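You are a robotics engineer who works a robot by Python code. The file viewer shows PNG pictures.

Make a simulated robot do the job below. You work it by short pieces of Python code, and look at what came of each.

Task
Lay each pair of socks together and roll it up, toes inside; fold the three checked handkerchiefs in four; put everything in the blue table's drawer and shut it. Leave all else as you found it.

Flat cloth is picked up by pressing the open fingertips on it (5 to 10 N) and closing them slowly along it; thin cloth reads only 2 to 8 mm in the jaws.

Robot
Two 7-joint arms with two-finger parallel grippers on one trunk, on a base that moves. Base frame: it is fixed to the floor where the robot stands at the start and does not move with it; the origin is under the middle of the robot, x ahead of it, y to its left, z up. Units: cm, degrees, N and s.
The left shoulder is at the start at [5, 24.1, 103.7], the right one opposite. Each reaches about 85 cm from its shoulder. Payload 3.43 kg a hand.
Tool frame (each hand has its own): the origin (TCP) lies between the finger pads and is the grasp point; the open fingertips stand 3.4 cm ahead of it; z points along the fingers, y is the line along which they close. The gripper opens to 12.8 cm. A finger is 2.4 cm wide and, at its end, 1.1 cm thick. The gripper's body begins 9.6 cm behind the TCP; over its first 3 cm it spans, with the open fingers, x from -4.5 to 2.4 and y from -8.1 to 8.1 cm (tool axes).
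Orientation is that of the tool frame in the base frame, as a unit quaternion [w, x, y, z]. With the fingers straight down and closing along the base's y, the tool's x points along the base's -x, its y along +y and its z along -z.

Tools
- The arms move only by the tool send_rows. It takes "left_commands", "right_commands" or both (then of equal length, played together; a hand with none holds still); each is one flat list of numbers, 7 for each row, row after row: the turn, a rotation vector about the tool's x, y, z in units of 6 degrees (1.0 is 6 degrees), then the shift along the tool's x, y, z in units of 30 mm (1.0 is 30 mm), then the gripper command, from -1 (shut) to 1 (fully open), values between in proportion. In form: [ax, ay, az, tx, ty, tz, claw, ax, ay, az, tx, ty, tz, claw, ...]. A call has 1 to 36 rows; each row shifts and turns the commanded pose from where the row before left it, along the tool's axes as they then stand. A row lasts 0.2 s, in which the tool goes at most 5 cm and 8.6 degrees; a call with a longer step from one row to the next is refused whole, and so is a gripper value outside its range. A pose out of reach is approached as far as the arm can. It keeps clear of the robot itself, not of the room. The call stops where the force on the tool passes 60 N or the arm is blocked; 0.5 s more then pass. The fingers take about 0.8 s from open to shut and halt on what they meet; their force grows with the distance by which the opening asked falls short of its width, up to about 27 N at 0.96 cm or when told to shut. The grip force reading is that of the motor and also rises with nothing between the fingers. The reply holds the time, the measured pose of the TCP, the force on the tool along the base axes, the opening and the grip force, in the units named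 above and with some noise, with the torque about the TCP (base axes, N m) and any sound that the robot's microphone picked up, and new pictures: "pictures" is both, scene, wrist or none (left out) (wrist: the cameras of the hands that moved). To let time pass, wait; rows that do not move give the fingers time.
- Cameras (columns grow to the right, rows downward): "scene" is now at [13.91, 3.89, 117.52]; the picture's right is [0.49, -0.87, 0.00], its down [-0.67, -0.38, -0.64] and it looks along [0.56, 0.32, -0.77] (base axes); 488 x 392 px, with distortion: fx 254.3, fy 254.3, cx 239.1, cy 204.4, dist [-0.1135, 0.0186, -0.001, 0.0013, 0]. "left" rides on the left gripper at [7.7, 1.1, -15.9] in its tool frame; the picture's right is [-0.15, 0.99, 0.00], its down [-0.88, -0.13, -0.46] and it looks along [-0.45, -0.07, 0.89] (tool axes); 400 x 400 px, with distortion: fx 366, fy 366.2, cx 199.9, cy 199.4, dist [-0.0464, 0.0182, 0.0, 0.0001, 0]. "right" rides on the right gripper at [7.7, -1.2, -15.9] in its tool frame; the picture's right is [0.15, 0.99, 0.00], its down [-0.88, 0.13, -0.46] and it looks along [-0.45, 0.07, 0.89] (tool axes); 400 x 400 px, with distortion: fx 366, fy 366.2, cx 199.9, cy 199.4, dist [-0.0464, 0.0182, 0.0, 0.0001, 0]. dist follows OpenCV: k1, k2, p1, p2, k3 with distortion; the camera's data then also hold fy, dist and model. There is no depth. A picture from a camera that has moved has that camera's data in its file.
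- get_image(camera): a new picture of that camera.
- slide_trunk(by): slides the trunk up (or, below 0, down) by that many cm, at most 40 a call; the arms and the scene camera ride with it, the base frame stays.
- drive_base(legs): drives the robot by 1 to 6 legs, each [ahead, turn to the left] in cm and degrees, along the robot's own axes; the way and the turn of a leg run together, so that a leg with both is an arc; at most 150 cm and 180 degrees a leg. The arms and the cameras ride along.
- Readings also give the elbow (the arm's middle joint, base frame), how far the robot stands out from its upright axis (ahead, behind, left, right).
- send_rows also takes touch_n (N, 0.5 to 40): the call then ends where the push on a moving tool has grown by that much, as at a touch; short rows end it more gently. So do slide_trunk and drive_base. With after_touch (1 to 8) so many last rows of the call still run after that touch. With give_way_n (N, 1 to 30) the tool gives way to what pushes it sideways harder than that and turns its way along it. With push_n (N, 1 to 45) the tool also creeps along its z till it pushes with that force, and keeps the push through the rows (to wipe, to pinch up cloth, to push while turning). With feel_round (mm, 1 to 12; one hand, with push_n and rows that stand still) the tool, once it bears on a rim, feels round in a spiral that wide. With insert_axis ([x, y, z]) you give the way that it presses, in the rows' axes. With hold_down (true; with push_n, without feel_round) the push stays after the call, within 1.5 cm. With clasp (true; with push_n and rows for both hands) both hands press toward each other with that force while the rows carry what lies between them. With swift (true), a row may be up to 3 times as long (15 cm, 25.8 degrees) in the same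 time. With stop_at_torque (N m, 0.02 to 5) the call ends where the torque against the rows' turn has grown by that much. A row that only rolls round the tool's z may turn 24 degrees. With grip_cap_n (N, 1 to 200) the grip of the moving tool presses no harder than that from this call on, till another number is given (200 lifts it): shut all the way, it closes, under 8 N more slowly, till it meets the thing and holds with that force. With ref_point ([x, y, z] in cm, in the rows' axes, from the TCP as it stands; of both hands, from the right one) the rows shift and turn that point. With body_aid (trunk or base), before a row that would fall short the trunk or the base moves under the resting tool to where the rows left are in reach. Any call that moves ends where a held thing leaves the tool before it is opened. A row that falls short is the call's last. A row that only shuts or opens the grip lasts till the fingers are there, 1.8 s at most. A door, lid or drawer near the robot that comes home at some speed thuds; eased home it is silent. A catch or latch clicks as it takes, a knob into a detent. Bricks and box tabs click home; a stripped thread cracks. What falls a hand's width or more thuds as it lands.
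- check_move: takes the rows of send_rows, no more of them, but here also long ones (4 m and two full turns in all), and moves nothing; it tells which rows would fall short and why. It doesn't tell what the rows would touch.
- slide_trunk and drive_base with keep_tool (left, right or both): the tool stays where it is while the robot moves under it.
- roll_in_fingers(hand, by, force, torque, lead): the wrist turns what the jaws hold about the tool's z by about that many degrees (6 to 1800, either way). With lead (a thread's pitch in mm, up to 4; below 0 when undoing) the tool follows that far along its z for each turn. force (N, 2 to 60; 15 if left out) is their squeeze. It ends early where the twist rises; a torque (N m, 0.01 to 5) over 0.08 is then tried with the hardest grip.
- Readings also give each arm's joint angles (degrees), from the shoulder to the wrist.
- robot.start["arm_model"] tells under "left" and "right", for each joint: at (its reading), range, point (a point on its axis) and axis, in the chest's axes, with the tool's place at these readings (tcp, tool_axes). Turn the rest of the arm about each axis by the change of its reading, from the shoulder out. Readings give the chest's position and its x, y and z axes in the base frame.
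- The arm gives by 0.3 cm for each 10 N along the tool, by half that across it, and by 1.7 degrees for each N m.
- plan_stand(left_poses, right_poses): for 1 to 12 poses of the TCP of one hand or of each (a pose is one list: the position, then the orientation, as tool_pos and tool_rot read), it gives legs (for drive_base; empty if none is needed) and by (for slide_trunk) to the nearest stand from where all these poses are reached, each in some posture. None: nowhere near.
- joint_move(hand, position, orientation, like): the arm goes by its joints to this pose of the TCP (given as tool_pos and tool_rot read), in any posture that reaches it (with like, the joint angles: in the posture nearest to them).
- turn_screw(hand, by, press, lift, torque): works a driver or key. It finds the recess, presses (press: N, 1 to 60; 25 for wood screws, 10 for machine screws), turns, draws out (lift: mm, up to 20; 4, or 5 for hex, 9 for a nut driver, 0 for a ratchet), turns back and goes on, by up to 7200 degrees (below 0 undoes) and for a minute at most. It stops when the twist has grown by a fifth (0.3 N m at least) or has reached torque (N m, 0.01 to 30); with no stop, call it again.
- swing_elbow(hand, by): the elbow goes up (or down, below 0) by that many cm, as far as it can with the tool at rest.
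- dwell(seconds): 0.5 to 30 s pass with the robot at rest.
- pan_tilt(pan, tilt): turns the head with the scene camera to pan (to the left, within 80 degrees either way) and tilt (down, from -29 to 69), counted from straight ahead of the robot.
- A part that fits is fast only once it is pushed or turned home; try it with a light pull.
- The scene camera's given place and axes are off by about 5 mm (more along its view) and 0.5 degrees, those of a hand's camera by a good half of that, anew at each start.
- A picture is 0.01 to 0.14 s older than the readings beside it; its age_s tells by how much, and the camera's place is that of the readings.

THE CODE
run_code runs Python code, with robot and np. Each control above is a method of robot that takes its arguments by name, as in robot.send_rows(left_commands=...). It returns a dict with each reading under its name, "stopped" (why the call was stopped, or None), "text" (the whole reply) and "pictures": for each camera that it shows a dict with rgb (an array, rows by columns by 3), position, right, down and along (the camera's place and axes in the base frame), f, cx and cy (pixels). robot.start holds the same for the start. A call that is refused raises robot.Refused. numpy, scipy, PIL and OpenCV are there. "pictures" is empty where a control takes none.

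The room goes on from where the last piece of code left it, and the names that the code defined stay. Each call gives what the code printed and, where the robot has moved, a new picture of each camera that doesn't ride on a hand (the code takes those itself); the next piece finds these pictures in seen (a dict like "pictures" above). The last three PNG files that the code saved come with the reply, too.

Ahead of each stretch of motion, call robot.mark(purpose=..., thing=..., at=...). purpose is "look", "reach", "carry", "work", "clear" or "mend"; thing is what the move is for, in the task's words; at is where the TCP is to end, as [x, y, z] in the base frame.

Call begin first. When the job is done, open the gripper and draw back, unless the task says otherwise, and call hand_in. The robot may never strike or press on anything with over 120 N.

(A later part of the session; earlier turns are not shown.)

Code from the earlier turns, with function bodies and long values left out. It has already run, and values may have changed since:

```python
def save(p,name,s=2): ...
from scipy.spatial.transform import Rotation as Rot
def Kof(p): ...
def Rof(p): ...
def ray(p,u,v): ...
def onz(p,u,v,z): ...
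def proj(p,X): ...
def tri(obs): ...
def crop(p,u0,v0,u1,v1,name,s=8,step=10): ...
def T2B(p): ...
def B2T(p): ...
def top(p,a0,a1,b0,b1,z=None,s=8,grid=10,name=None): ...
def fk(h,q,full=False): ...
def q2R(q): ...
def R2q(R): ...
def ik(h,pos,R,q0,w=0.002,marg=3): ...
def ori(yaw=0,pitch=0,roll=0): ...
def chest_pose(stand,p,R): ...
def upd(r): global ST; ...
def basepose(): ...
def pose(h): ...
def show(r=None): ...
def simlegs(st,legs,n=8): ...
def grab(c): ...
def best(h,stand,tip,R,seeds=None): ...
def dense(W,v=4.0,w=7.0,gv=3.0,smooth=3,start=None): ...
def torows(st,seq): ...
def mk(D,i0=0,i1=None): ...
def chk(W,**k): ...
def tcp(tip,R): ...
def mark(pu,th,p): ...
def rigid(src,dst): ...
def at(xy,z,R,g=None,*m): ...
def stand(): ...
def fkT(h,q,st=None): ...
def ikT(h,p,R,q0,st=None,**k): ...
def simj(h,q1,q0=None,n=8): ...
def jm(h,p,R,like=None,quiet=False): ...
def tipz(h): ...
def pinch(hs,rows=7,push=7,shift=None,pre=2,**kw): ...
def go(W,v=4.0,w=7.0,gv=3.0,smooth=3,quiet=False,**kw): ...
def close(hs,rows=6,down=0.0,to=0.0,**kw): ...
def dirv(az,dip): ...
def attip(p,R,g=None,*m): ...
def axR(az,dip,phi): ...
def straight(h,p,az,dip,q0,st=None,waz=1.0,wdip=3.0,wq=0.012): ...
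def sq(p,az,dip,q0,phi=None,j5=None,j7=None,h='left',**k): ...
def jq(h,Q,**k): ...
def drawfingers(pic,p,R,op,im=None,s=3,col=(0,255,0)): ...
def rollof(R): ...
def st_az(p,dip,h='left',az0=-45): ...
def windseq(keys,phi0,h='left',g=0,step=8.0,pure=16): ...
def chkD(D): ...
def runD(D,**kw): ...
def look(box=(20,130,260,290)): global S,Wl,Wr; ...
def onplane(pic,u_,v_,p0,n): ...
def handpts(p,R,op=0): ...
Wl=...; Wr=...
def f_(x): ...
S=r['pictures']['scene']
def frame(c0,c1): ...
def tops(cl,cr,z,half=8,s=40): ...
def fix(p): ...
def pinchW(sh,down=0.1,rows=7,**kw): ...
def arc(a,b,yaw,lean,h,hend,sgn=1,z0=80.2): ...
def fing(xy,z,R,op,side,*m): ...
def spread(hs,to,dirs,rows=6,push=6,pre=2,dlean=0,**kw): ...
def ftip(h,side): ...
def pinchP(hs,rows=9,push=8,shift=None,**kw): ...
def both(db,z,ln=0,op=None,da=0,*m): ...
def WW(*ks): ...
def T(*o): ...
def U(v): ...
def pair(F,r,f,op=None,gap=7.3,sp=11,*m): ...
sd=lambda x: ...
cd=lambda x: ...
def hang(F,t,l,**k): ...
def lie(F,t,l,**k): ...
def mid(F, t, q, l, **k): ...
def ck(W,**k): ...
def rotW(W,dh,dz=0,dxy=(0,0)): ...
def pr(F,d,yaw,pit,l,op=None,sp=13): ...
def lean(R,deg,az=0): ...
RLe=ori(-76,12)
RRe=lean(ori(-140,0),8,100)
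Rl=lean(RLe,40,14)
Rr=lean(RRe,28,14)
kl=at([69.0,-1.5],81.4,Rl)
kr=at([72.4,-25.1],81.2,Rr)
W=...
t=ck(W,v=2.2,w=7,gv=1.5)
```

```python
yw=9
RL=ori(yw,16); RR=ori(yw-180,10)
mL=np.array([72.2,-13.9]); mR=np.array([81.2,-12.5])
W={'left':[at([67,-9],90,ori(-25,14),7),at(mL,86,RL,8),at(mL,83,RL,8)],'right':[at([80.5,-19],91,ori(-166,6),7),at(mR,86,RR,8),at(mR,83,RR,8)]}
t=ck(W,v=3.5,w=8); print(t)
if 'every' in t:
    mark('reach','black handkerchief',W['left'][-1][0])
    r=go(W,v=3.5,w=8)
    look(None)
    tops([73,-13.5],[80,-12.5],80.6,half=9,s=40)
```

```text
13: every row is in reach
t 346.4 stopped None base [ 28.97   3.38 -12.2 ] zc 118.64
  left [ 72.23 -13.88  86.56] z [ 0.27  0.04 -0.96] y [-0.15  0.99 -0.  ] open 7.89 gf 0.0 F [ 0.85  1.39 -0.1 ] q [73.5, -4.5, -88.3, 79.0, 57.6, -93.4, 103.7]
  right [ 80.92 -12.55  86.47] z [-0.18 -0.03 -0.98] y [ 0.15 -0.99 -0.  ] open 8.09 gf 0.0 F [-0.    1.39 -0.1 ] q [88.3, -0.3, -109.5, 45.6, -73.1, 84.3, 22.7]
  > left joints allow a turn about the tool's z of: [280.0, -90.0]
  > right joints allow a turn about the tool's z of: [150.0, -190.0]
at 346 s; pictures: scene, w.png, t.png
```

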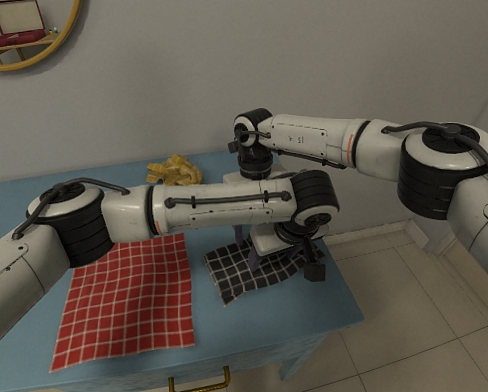

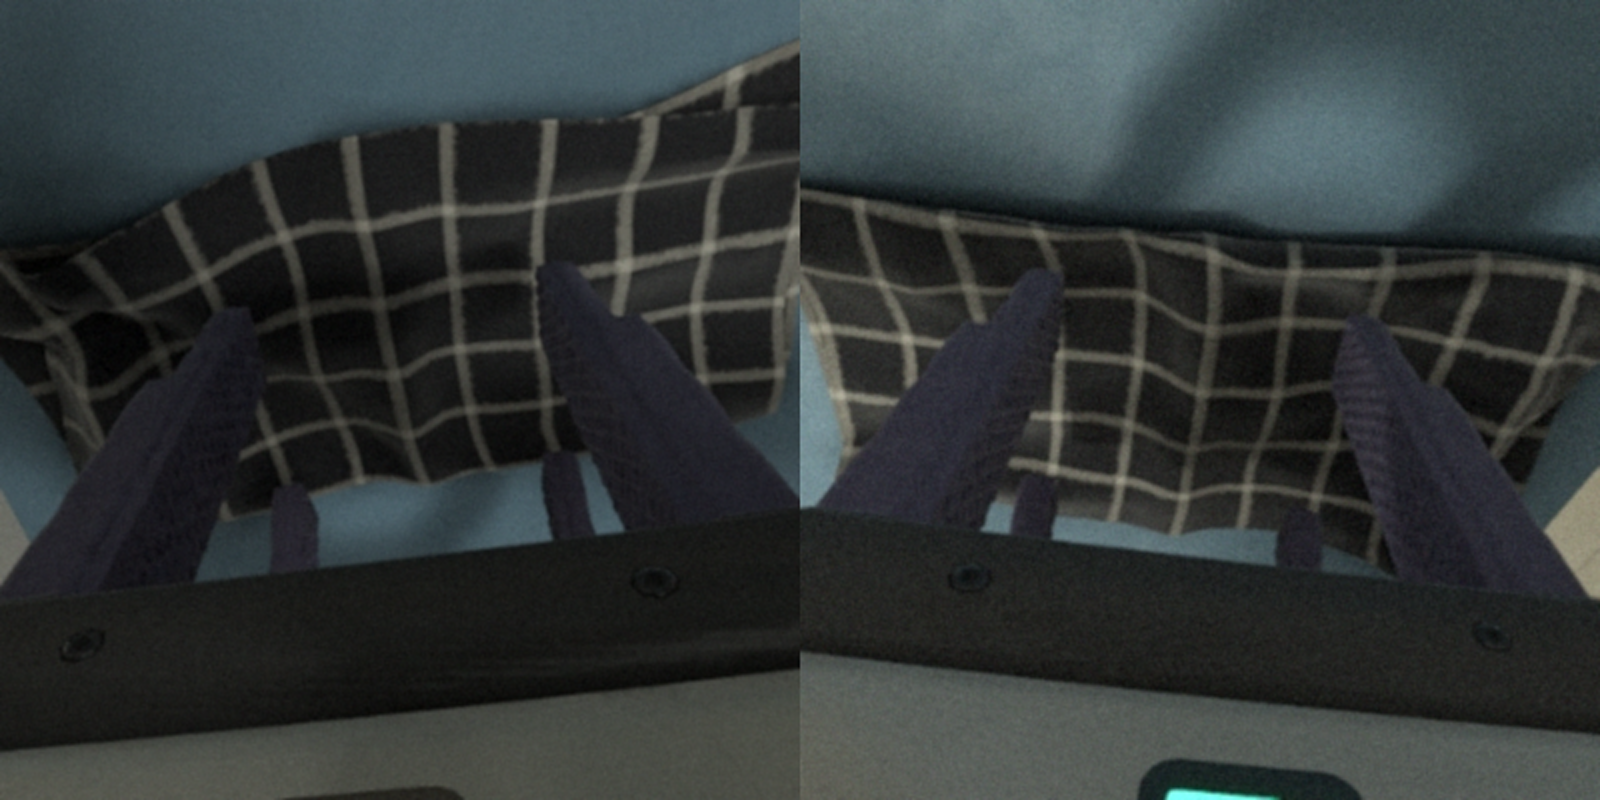

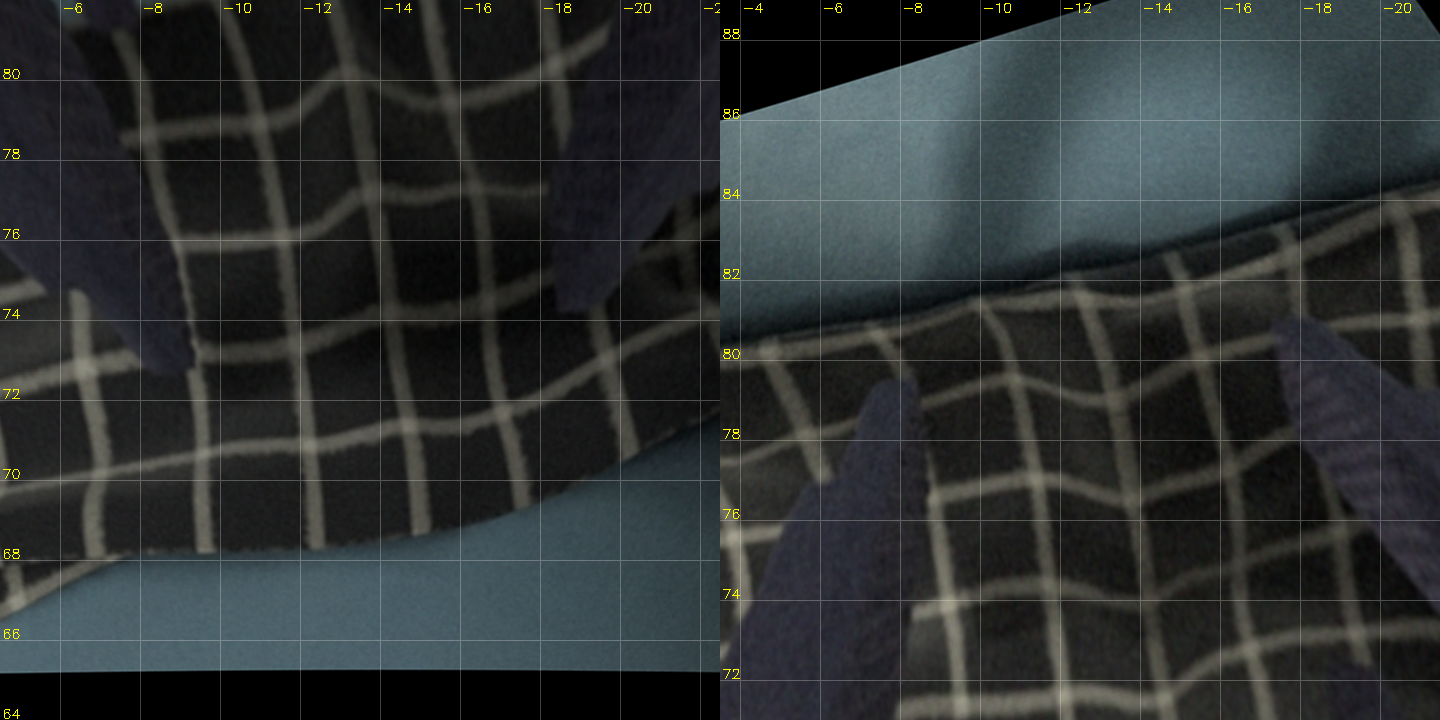

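```python
yw=12
RL=ori(yw,16); RR=ori(yw-180,10)
mL=np.array([72.4,-14.4]); mR=np.array([81.0,-12.7])
W={'left':[at(mL,81.5,RL,8),at(mL,80.25,RL,8)],'right':[at(mR,81.5,RR,8),at(mR,80.25,RR,8)]}
mark('work','black handkerchief',W['left'][-1][0])
r=go(W,v=1.5,smooth=2,quiet=True)
r=pinchP(['left','right'],rows=10,push=8)
W={'left':[at(mL,83.5,RL)],'right':[at(mR,83.5,RR)]}
r=go(W,v=1.5,smooth=2)
look(None)
```

```text
t 358.4 stopped None base [ 28.97   3.38 -12.2 ] zc 118.65
  left [ 72.54 -14.34  83.74] z [ 0.27  0.06 -0.96] y [-0.21  0.98  0.  ] open 0.96 gf 27.1 F [0.38 2.1  8.2 ] q [70.5, -6.9, -89.6, 73.5, 54.9, -91.6, 105.3]
  right [ 80.52 -12.69  83.69] z [-0.16 -0.03 -0.99] y [ 0.2  -0.98 -0.  ] open 0.29 gf 27.0 F [-0.89  1.31  7.2 ] q [85.7, -0.1, -110.4, 46.0, -75.0, 81.3, 20.3]
  > left joints allow a turn about the tool's z of: [280.0, -80.0]
  > right joints allow a turn about the tool's z of: [150.0, -190.0]
t 359.9 stopped None base [ 28.97   3.38 -12.2 ] zc 118.64
  left [ 72.55 -14.43  86.6 ] z [ 0.26  0.06 -0.96] y [-0.21  0.98  0.  ] open 0.93 gf 26.7 F [-0.55  1.92  0.3 ] q [72.7, -6.5, -86.7, 75.4, 57.0, -94.7, 104.9]
  right [ 80.65 -12.9   86.64] z [-0.18 -0.04 -0.98] y [ 0.21 -0.98  0.  ] open 0.26 gf 27.1 F [-0.04  1.3  -0.7 ] q [88.6, 0.4, -109.4, 47.1, -74.0, 84.7, 20.3]
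  > left joints allow a turn about the tool's z of: [280.0, -80.0]
  > right joints allow a turn about the tool's z of: [150.0, -190.0]
at 360 s; pictures: scene, w.png
```

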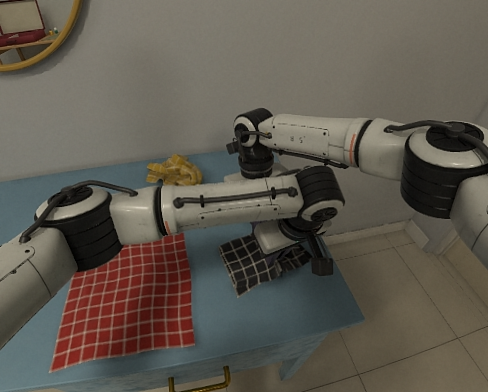

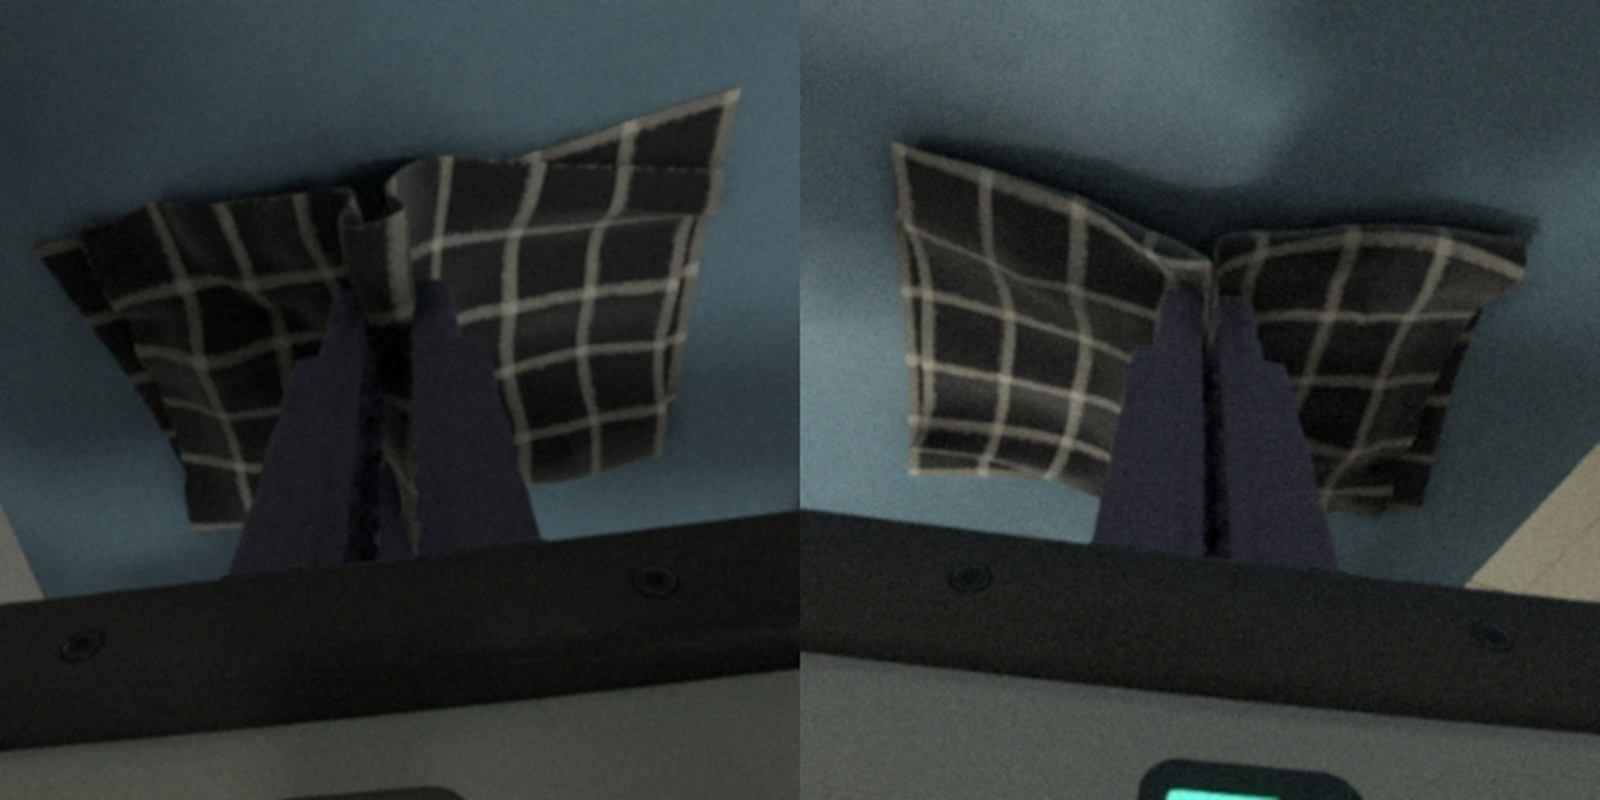

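```python
def rigid(P0,c0,c,yaw=0,l=0,az=-90,op=None):
    """move the poses P0 {hand:(p,R)} rigidly: point c0 goes to c, turned by yaw, then leaned by l toward az"""
    M=lean(Rot.from_euler('z',yaw,degrees=True).as_matrix(),l,az)
    return tuple((np.array(c,float)+M@(P0[h][0]-c0),M@P0[h][1],op) for h in ('left','right'))
P0={h:pose(h) for h in ('left','right')}
c0=np.mean([P0[h][0]+P0[h][1][:,2]*3.4 for h in P0],0); print(c0)
K1=[rigid(P0,c0,[75,-15,91.5],-3,4),rigid(P0,c0,[72,-26,94.5],-8,24),rigid(P0,c0,[70,-36,93.5],-12,42)]
K2=[rigid(P0,c0,[70,-36,86],-12,42),rigid(P0,c0,[70,-30,83.5],-12,42),rigid(P0,c0,[70,-20,82.5],-12,40),rigid(P0,c0,[70,-13,81.6],-12,36)]
t=ck(WW(*K1,*K2),v=3); print(t)
if 'every' in t:
    mark('work','black handkerchief',K1[-1][0][0])
    r=go(WW(*K1),v=3,w=6)
    look(None)
    crop(S,270,170,420,300,'c.png',s=8,step=10)
```

```text
[ 76.75 -13.64  83.31]
22: every row is in reach
t 362.7 stopped None base [ 28.97   3.38 -12.2 ] zc 118.68
  left [ 65.56 -33.67  95.96] z [ 0.27 -0.65 -0.71] y [ 0.    0.74 -0.67] open 0.96 gf 27.2 F [ 0.09  2.75 -1.  ] q [68.4, -13.8, -80.3, 80.8, 39.9, -64.5, 112.4]
  right [ 73.89 -33.82  96.03] z [-0.18 -0.66 -0.73] y [ 0.   -0.74  0.67] open 0.26 gf 27.3 F [1.74 4.26 1.2 ] q [106.2, 15.7, -126.6, 78.4, -89.3, 100.0, 47.2]
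  > left joints allow a turn about the tool's z of: [150.0, -30.0]
  > right joints allow a turn about the tool's z of: [120.0, -210.0]
at 363 s; pictures: scene, w.png, c.png
```

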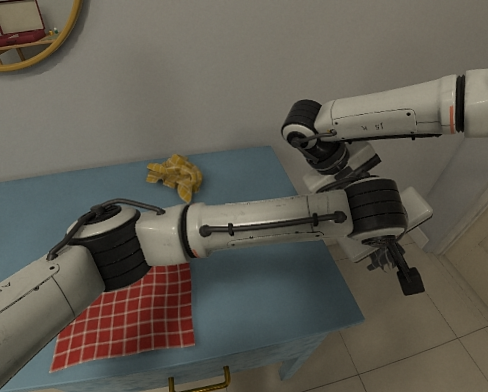

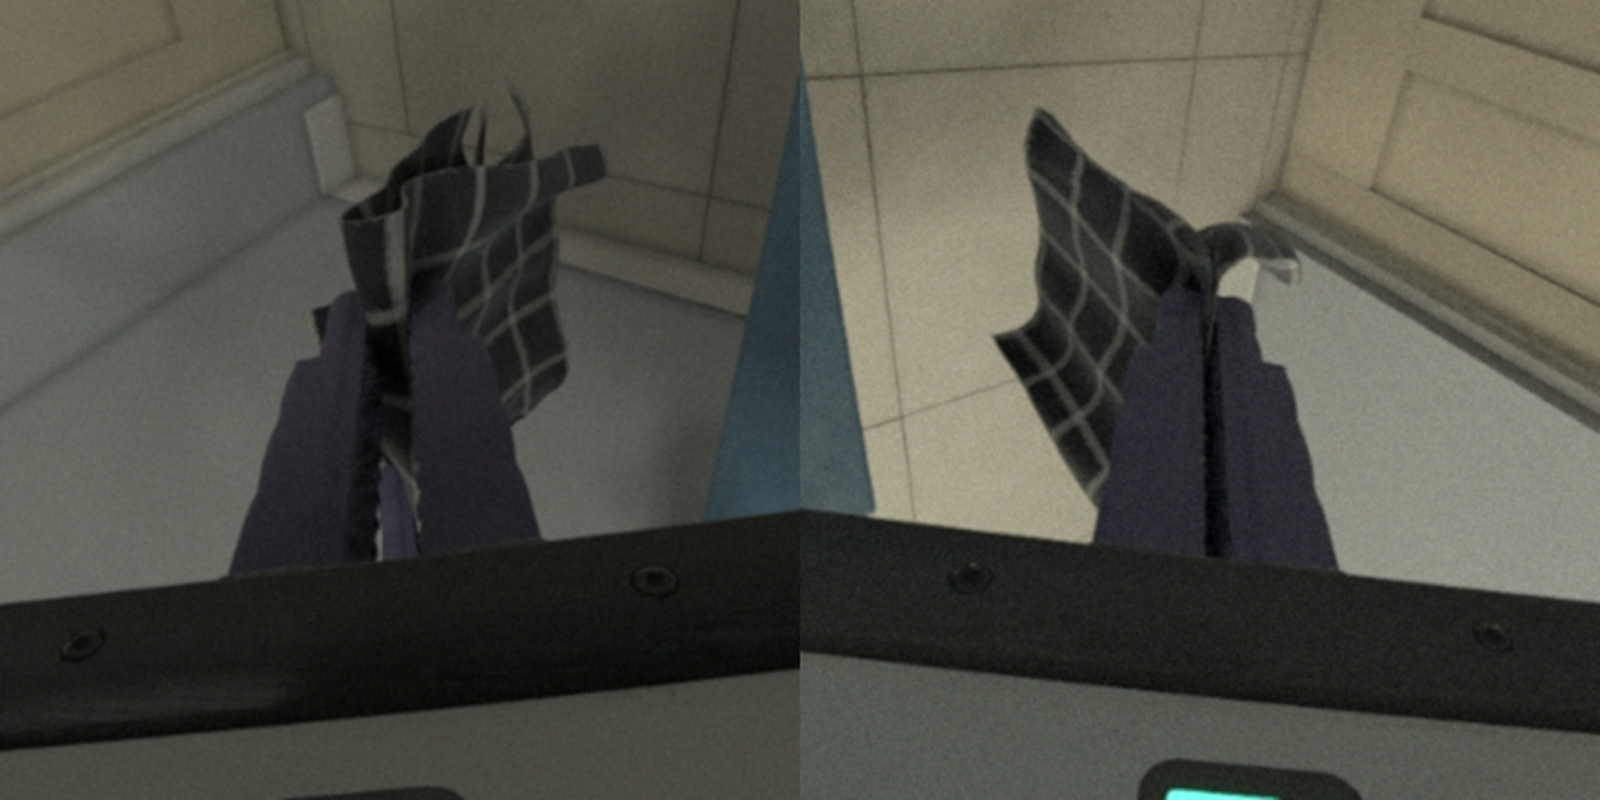

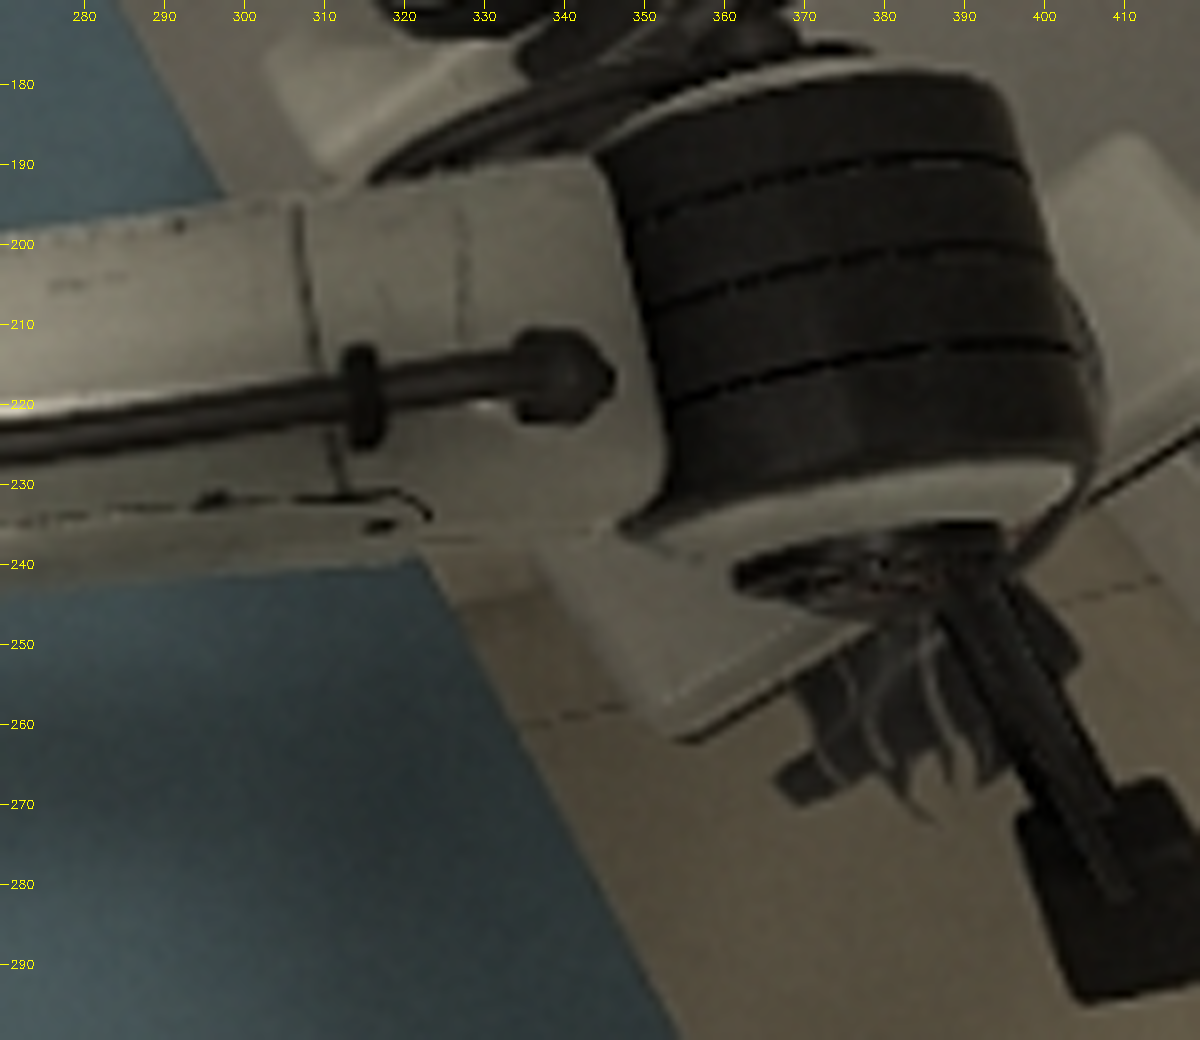

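```python
K2=[rigid(P0,c0,[70,-35.5,86],-12,42),rigid(P0,c0,[70,-30,83.3],-12,42),rigid(P0,c0,[70,-21,82.3],-12,42),rigid(P0,c0,[70,-15,81.5],-12,42)]
K3=[rigid(P0,c0,[70,-14.6,81.9],-12,42,op=2.4),rigid(P0,c0,[70,-10,83.3],-12,36,op=2.6),rigid(P0,c0,[70,-8,88],-12,15,op=4)]
t=ck(WW(*K2,*K3),v=2.5,gv=1.2); print(t)
if 'every' in t:
    mark('work','black handkerchief',K2[-1][0][0])
    r=go(WW(*K2),v=2.5,w=6)
    look(None)
```

```text
21: every row is in reach
t 366.7 stopped None base [ 28.97   3.38 -12.2 ] zc 118.73
  left [ 65.73 -12.68  83.87] z [ 0.27 -0.65 -0.71] y [ 0.    0.74 -0.67] open 0.96 gf 27.2 F [-0.16  2.1  -1.6 ] q [54.3, 25.6, -90.0, 115.7, 25.1, -55.0, 117.6]
  right [ 73.99 -12.85  83.94] z [-0.18 -0.66 -0.73] y [ 0.01 -0.74  0.67] open 0.26 gf 27.0 F [0.43 1.12 0.2 ] q [81.6, -17.2, -120.2, 45.5, -93.4, 104.5, 54.8]
  > left joints allow a turn about the tool's z of: [360.0, -110.0]
  > right joints allow a turn about the tool's z of: [110.0, -220.0]
at 367 s; pictures: scene, w.png
```

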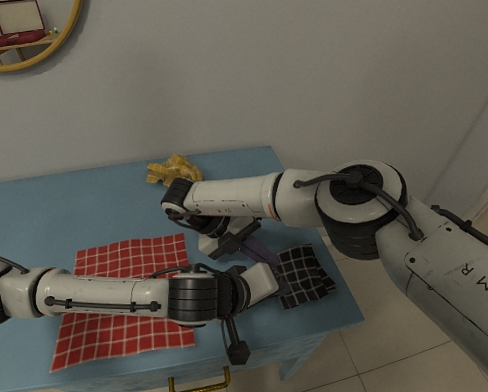

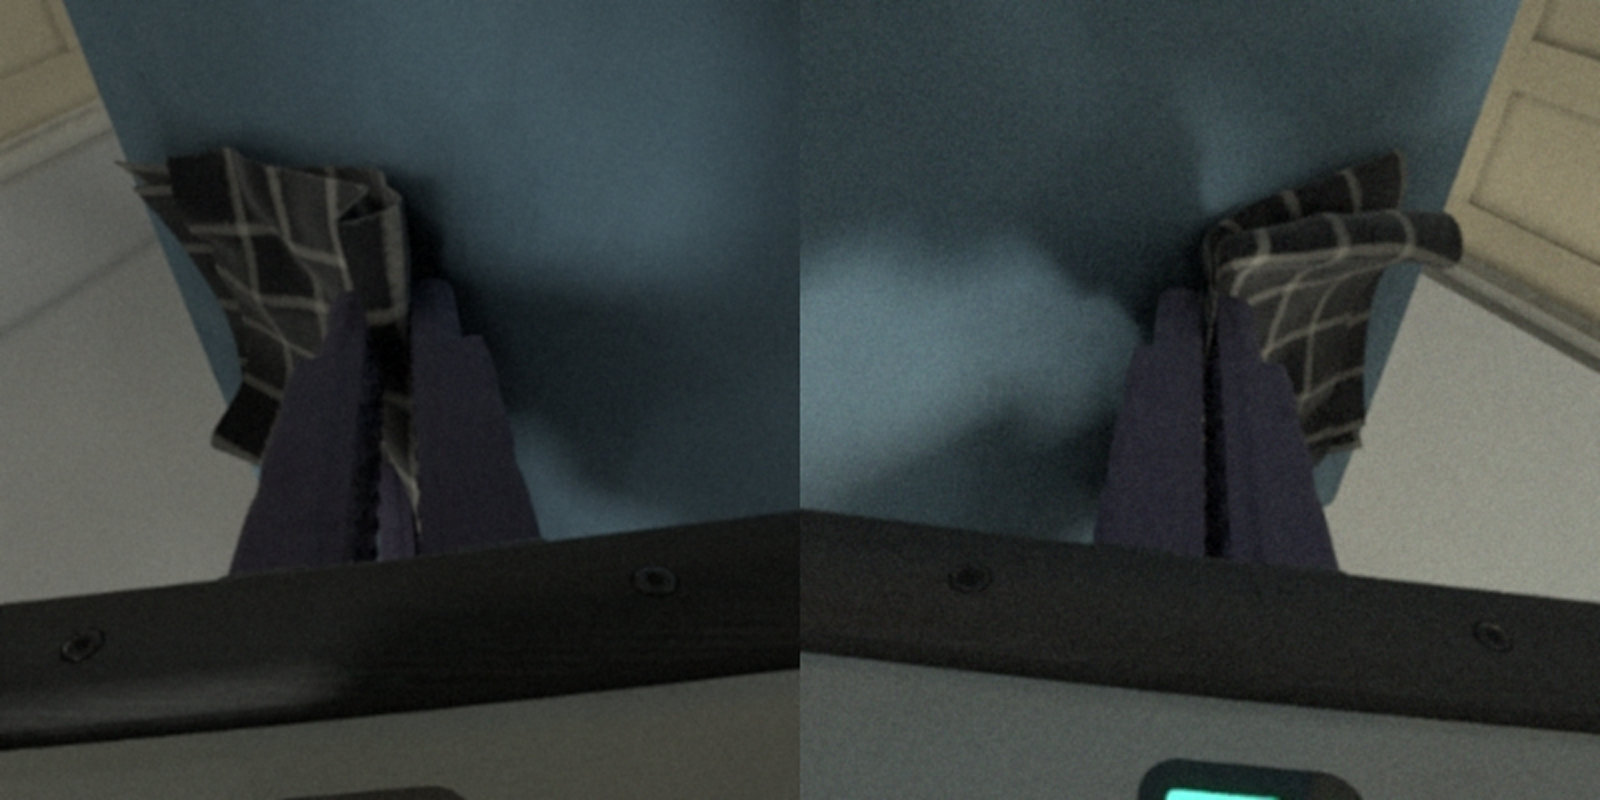

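```python
K3=[rigid(P0,c0,[70,-14.7,82.0],-12,42,op=2.6),rigid(P0,c0,[70,-10,83.6],-12,34,op=2.8),rigid(P0,c0,[70,-8,91],-12,8,op=5)]
K3[2]=((K3[2][0][0]+[-1,9,1],ori(-30,12),5),K3[2][1])
t=ck(WW(*K3),v=2.5,gv=1.0); print(t)
if 'every' in t:
    mark('clear','black handkerchief',K3[-1][0][0])
    r=go(WW(*K3),v=2.5,w=7,gv=1.0)
    look(None)
    top(fix(S),52,92,-32,12,z=80.5,s=22,grid=5,name='t.png')
```

```text
14: every row is in reach
t 370.0 stopped None base [ 28.97   3.38 -12.2 ] zc 118.62
  left [64.71  1.49 95.27] z [ 0.18 -0.1  -0.98] y [0.5  0.87 0.  ] open 4.99 gf 0.1 F [ 0.12  0.6  -1.3 ] q [87.7, 28.7, -88.4, 127.1, 76.8, -89.7, 80.3]
  right [73.98 -7.61 94.29] z [-0.18 -0.15 -0.97] y [ 0.   -0.99  0.15] open 4.96 gf 0.0 F [-0.86  1.4  -1.4 ] q [93.6, 2.4, -98.2, 69.5, -80.4, 96.8, 55.1]
  > left joints allow a turn about the tool's z of: [250.0, -100.0]
  > right joints allow a turn about the tool's z of: [120.0, -220.0]
at 370 s; pictures: scene, w.png, t.png
```

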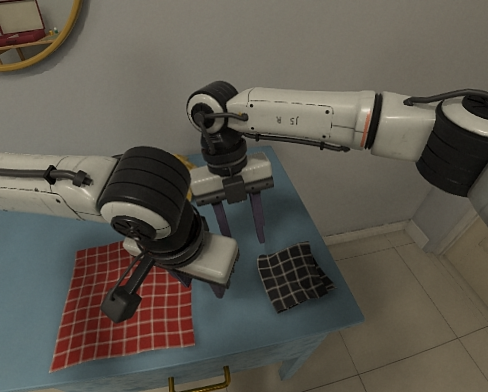

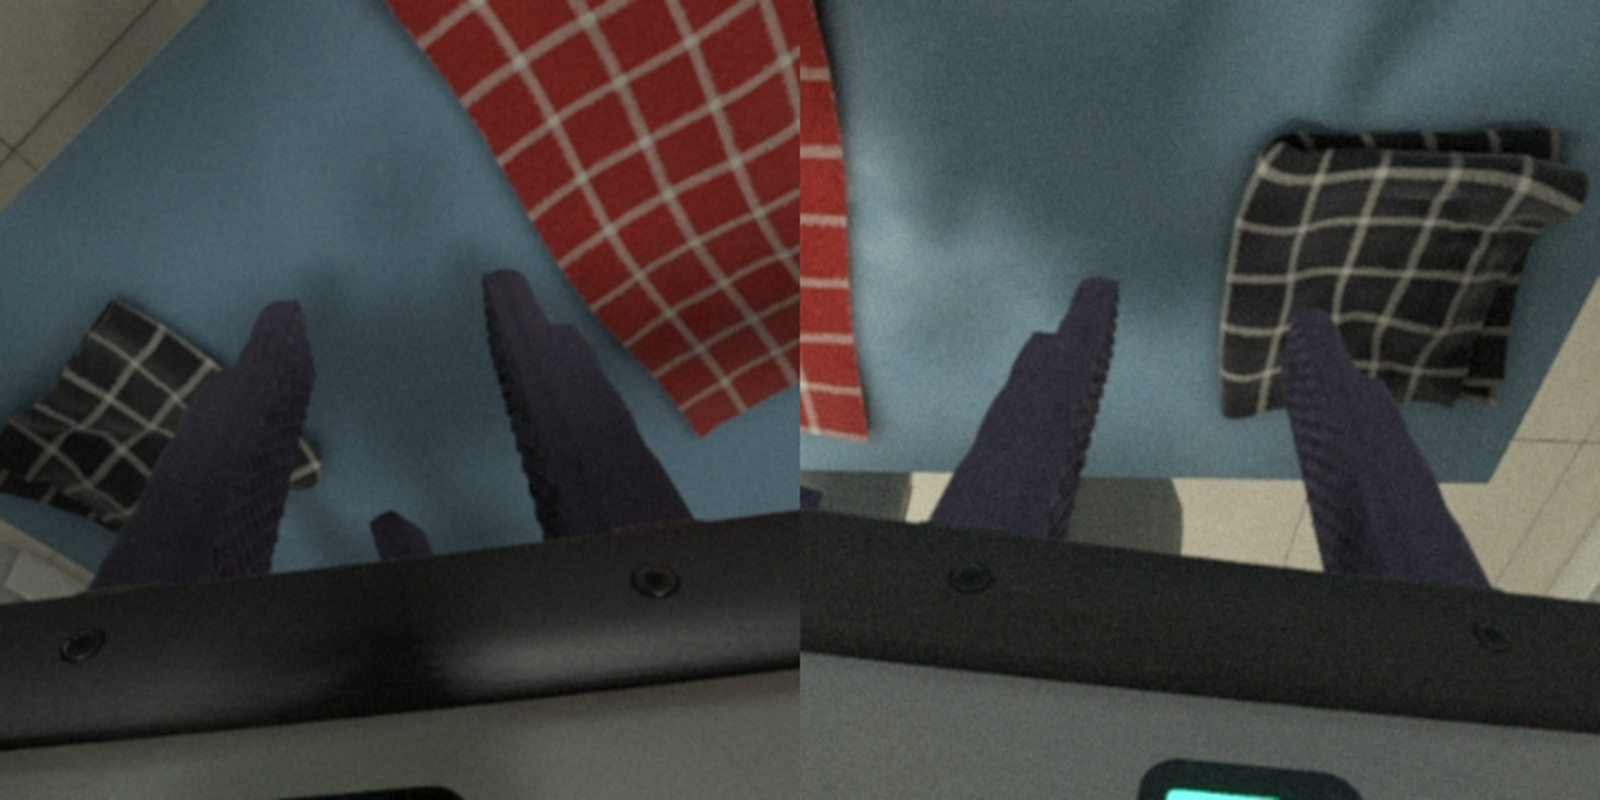

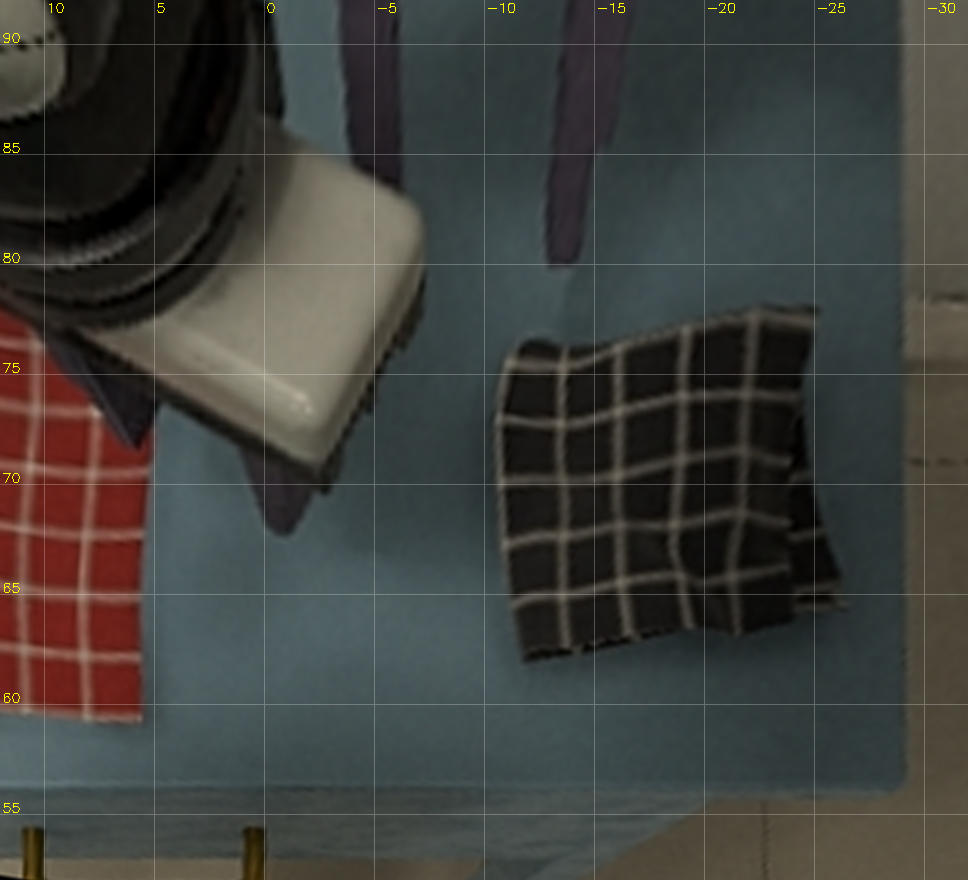

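```python
mark('reach','red handkerchief',[73,31,84])
r=upd(robot.drive_base(legs=[[0,27]])); show(r)
look(None)
top(fix(S),52,125,-10,60,s=14,name='t.png')
```

```text
t 371.9 stopped None base [28.89  3.53 15.  ] zc 118.62
  left [61.6  18.01 95.25] z [ 0.21 -0.01 -0.98] y [ 0.05  1.   -0.  ] open 4.99 gf 0.3 F [-1.04  0.08 -0.2 ] q [87.7, 28.8, -88.4, 127.2, 76.8, -89.6, 80.4]
  right [73.99 14.05 94.27] z [-0.09 -0.22 -0.97] y [ 0.46 -0.88  0.15] open 4.96 gf 0.0 F [-2.13  2.53  0.2 ] q [93.6, 2.4, -98.2, 69.5, -80.4, 96.8, 54.7]
at 372 s; pictures: scene, w.png, t.png
```

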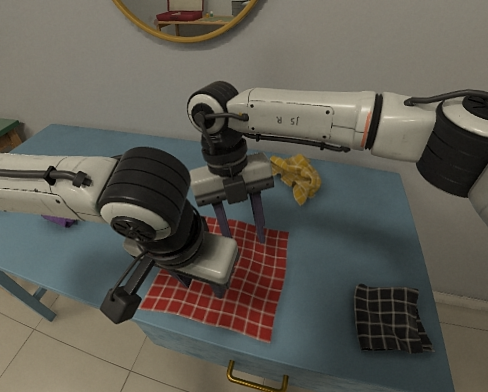

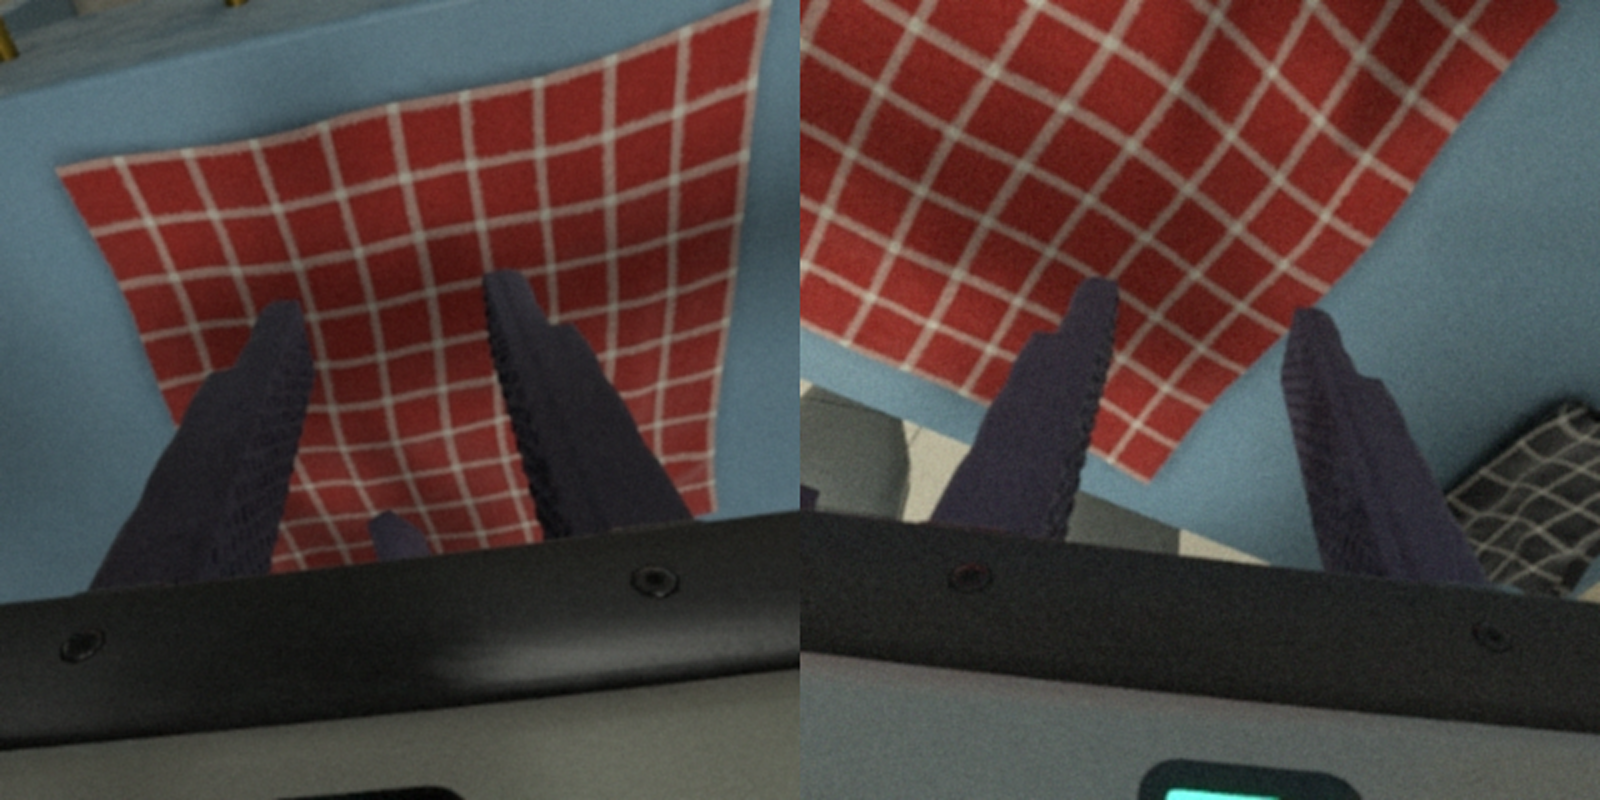

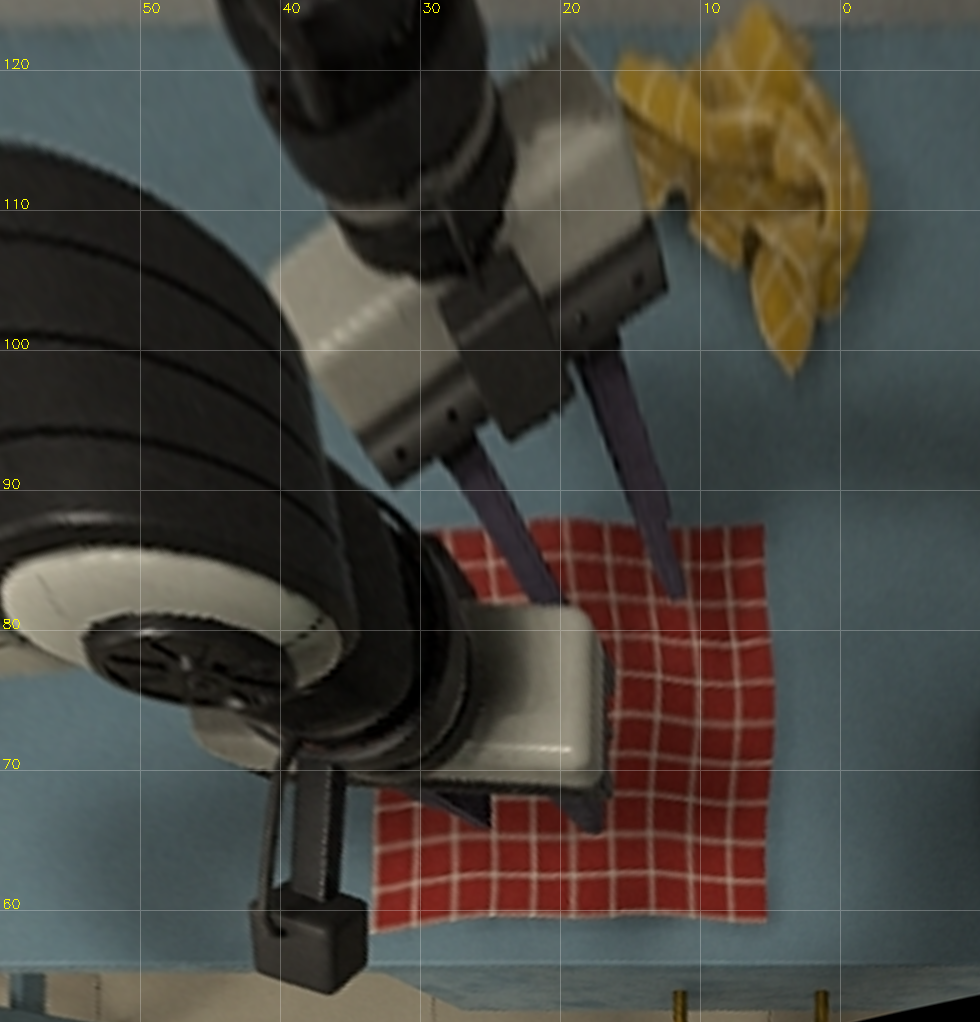

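```python
RL=ori(-90,4); RR=ori(-90,-4)
mL=np.array([73.5,32.2]); mR=np.array([73.5,6.1])
W={'left':[at([69,29],89,ori(-50,8),5),at(mL,83.5,RL,5)],'right':[at([73.5,7.5],89,ori(-118,0),5),at(mR,83.5,RR,5)]}
t=ck(W,v=3.5,w=8); print(t)
if 'every' in t:
    mark('reach','red handkerchief',W['left'][-1][0])
    r=go(W,v=3.5,w=8)
    look(None)
    tops([73.5,30],[73.5,8],80.4,half=9,s=40)
```

```text
13: every row is in reach
t 374.9 stopped None base [28.9   3.54 15.1 ] zc 118.58
  left [73.44 31.99 86.96] z [-0.   -0.07 -1.  ] y [ 1. -0. -0.] open 4.99 gf 0.1 F [-0.7  -0.16 -0.7 ] q [81.5, 34.8, -92.1, 86.9, 86.5, -80.4, -53.0]
  right [73.53  6.38 86.86] z [-0.    0.07 -1.  ] y [1. 0. 0.] open 4.96 gf 0.0 F [-0.38  2.07  1.6 ] q [85.8, 29.5, -99.7, 101.3, -95.8, 75.2, -2.5]
  > left joints allow a turn about the tool's z of: [120.0, -220.0]
  > right joints allow a turn about the tool's z of: [170.0, -170.0]
at 375 s; pictures: scene, w.png, t.png
```

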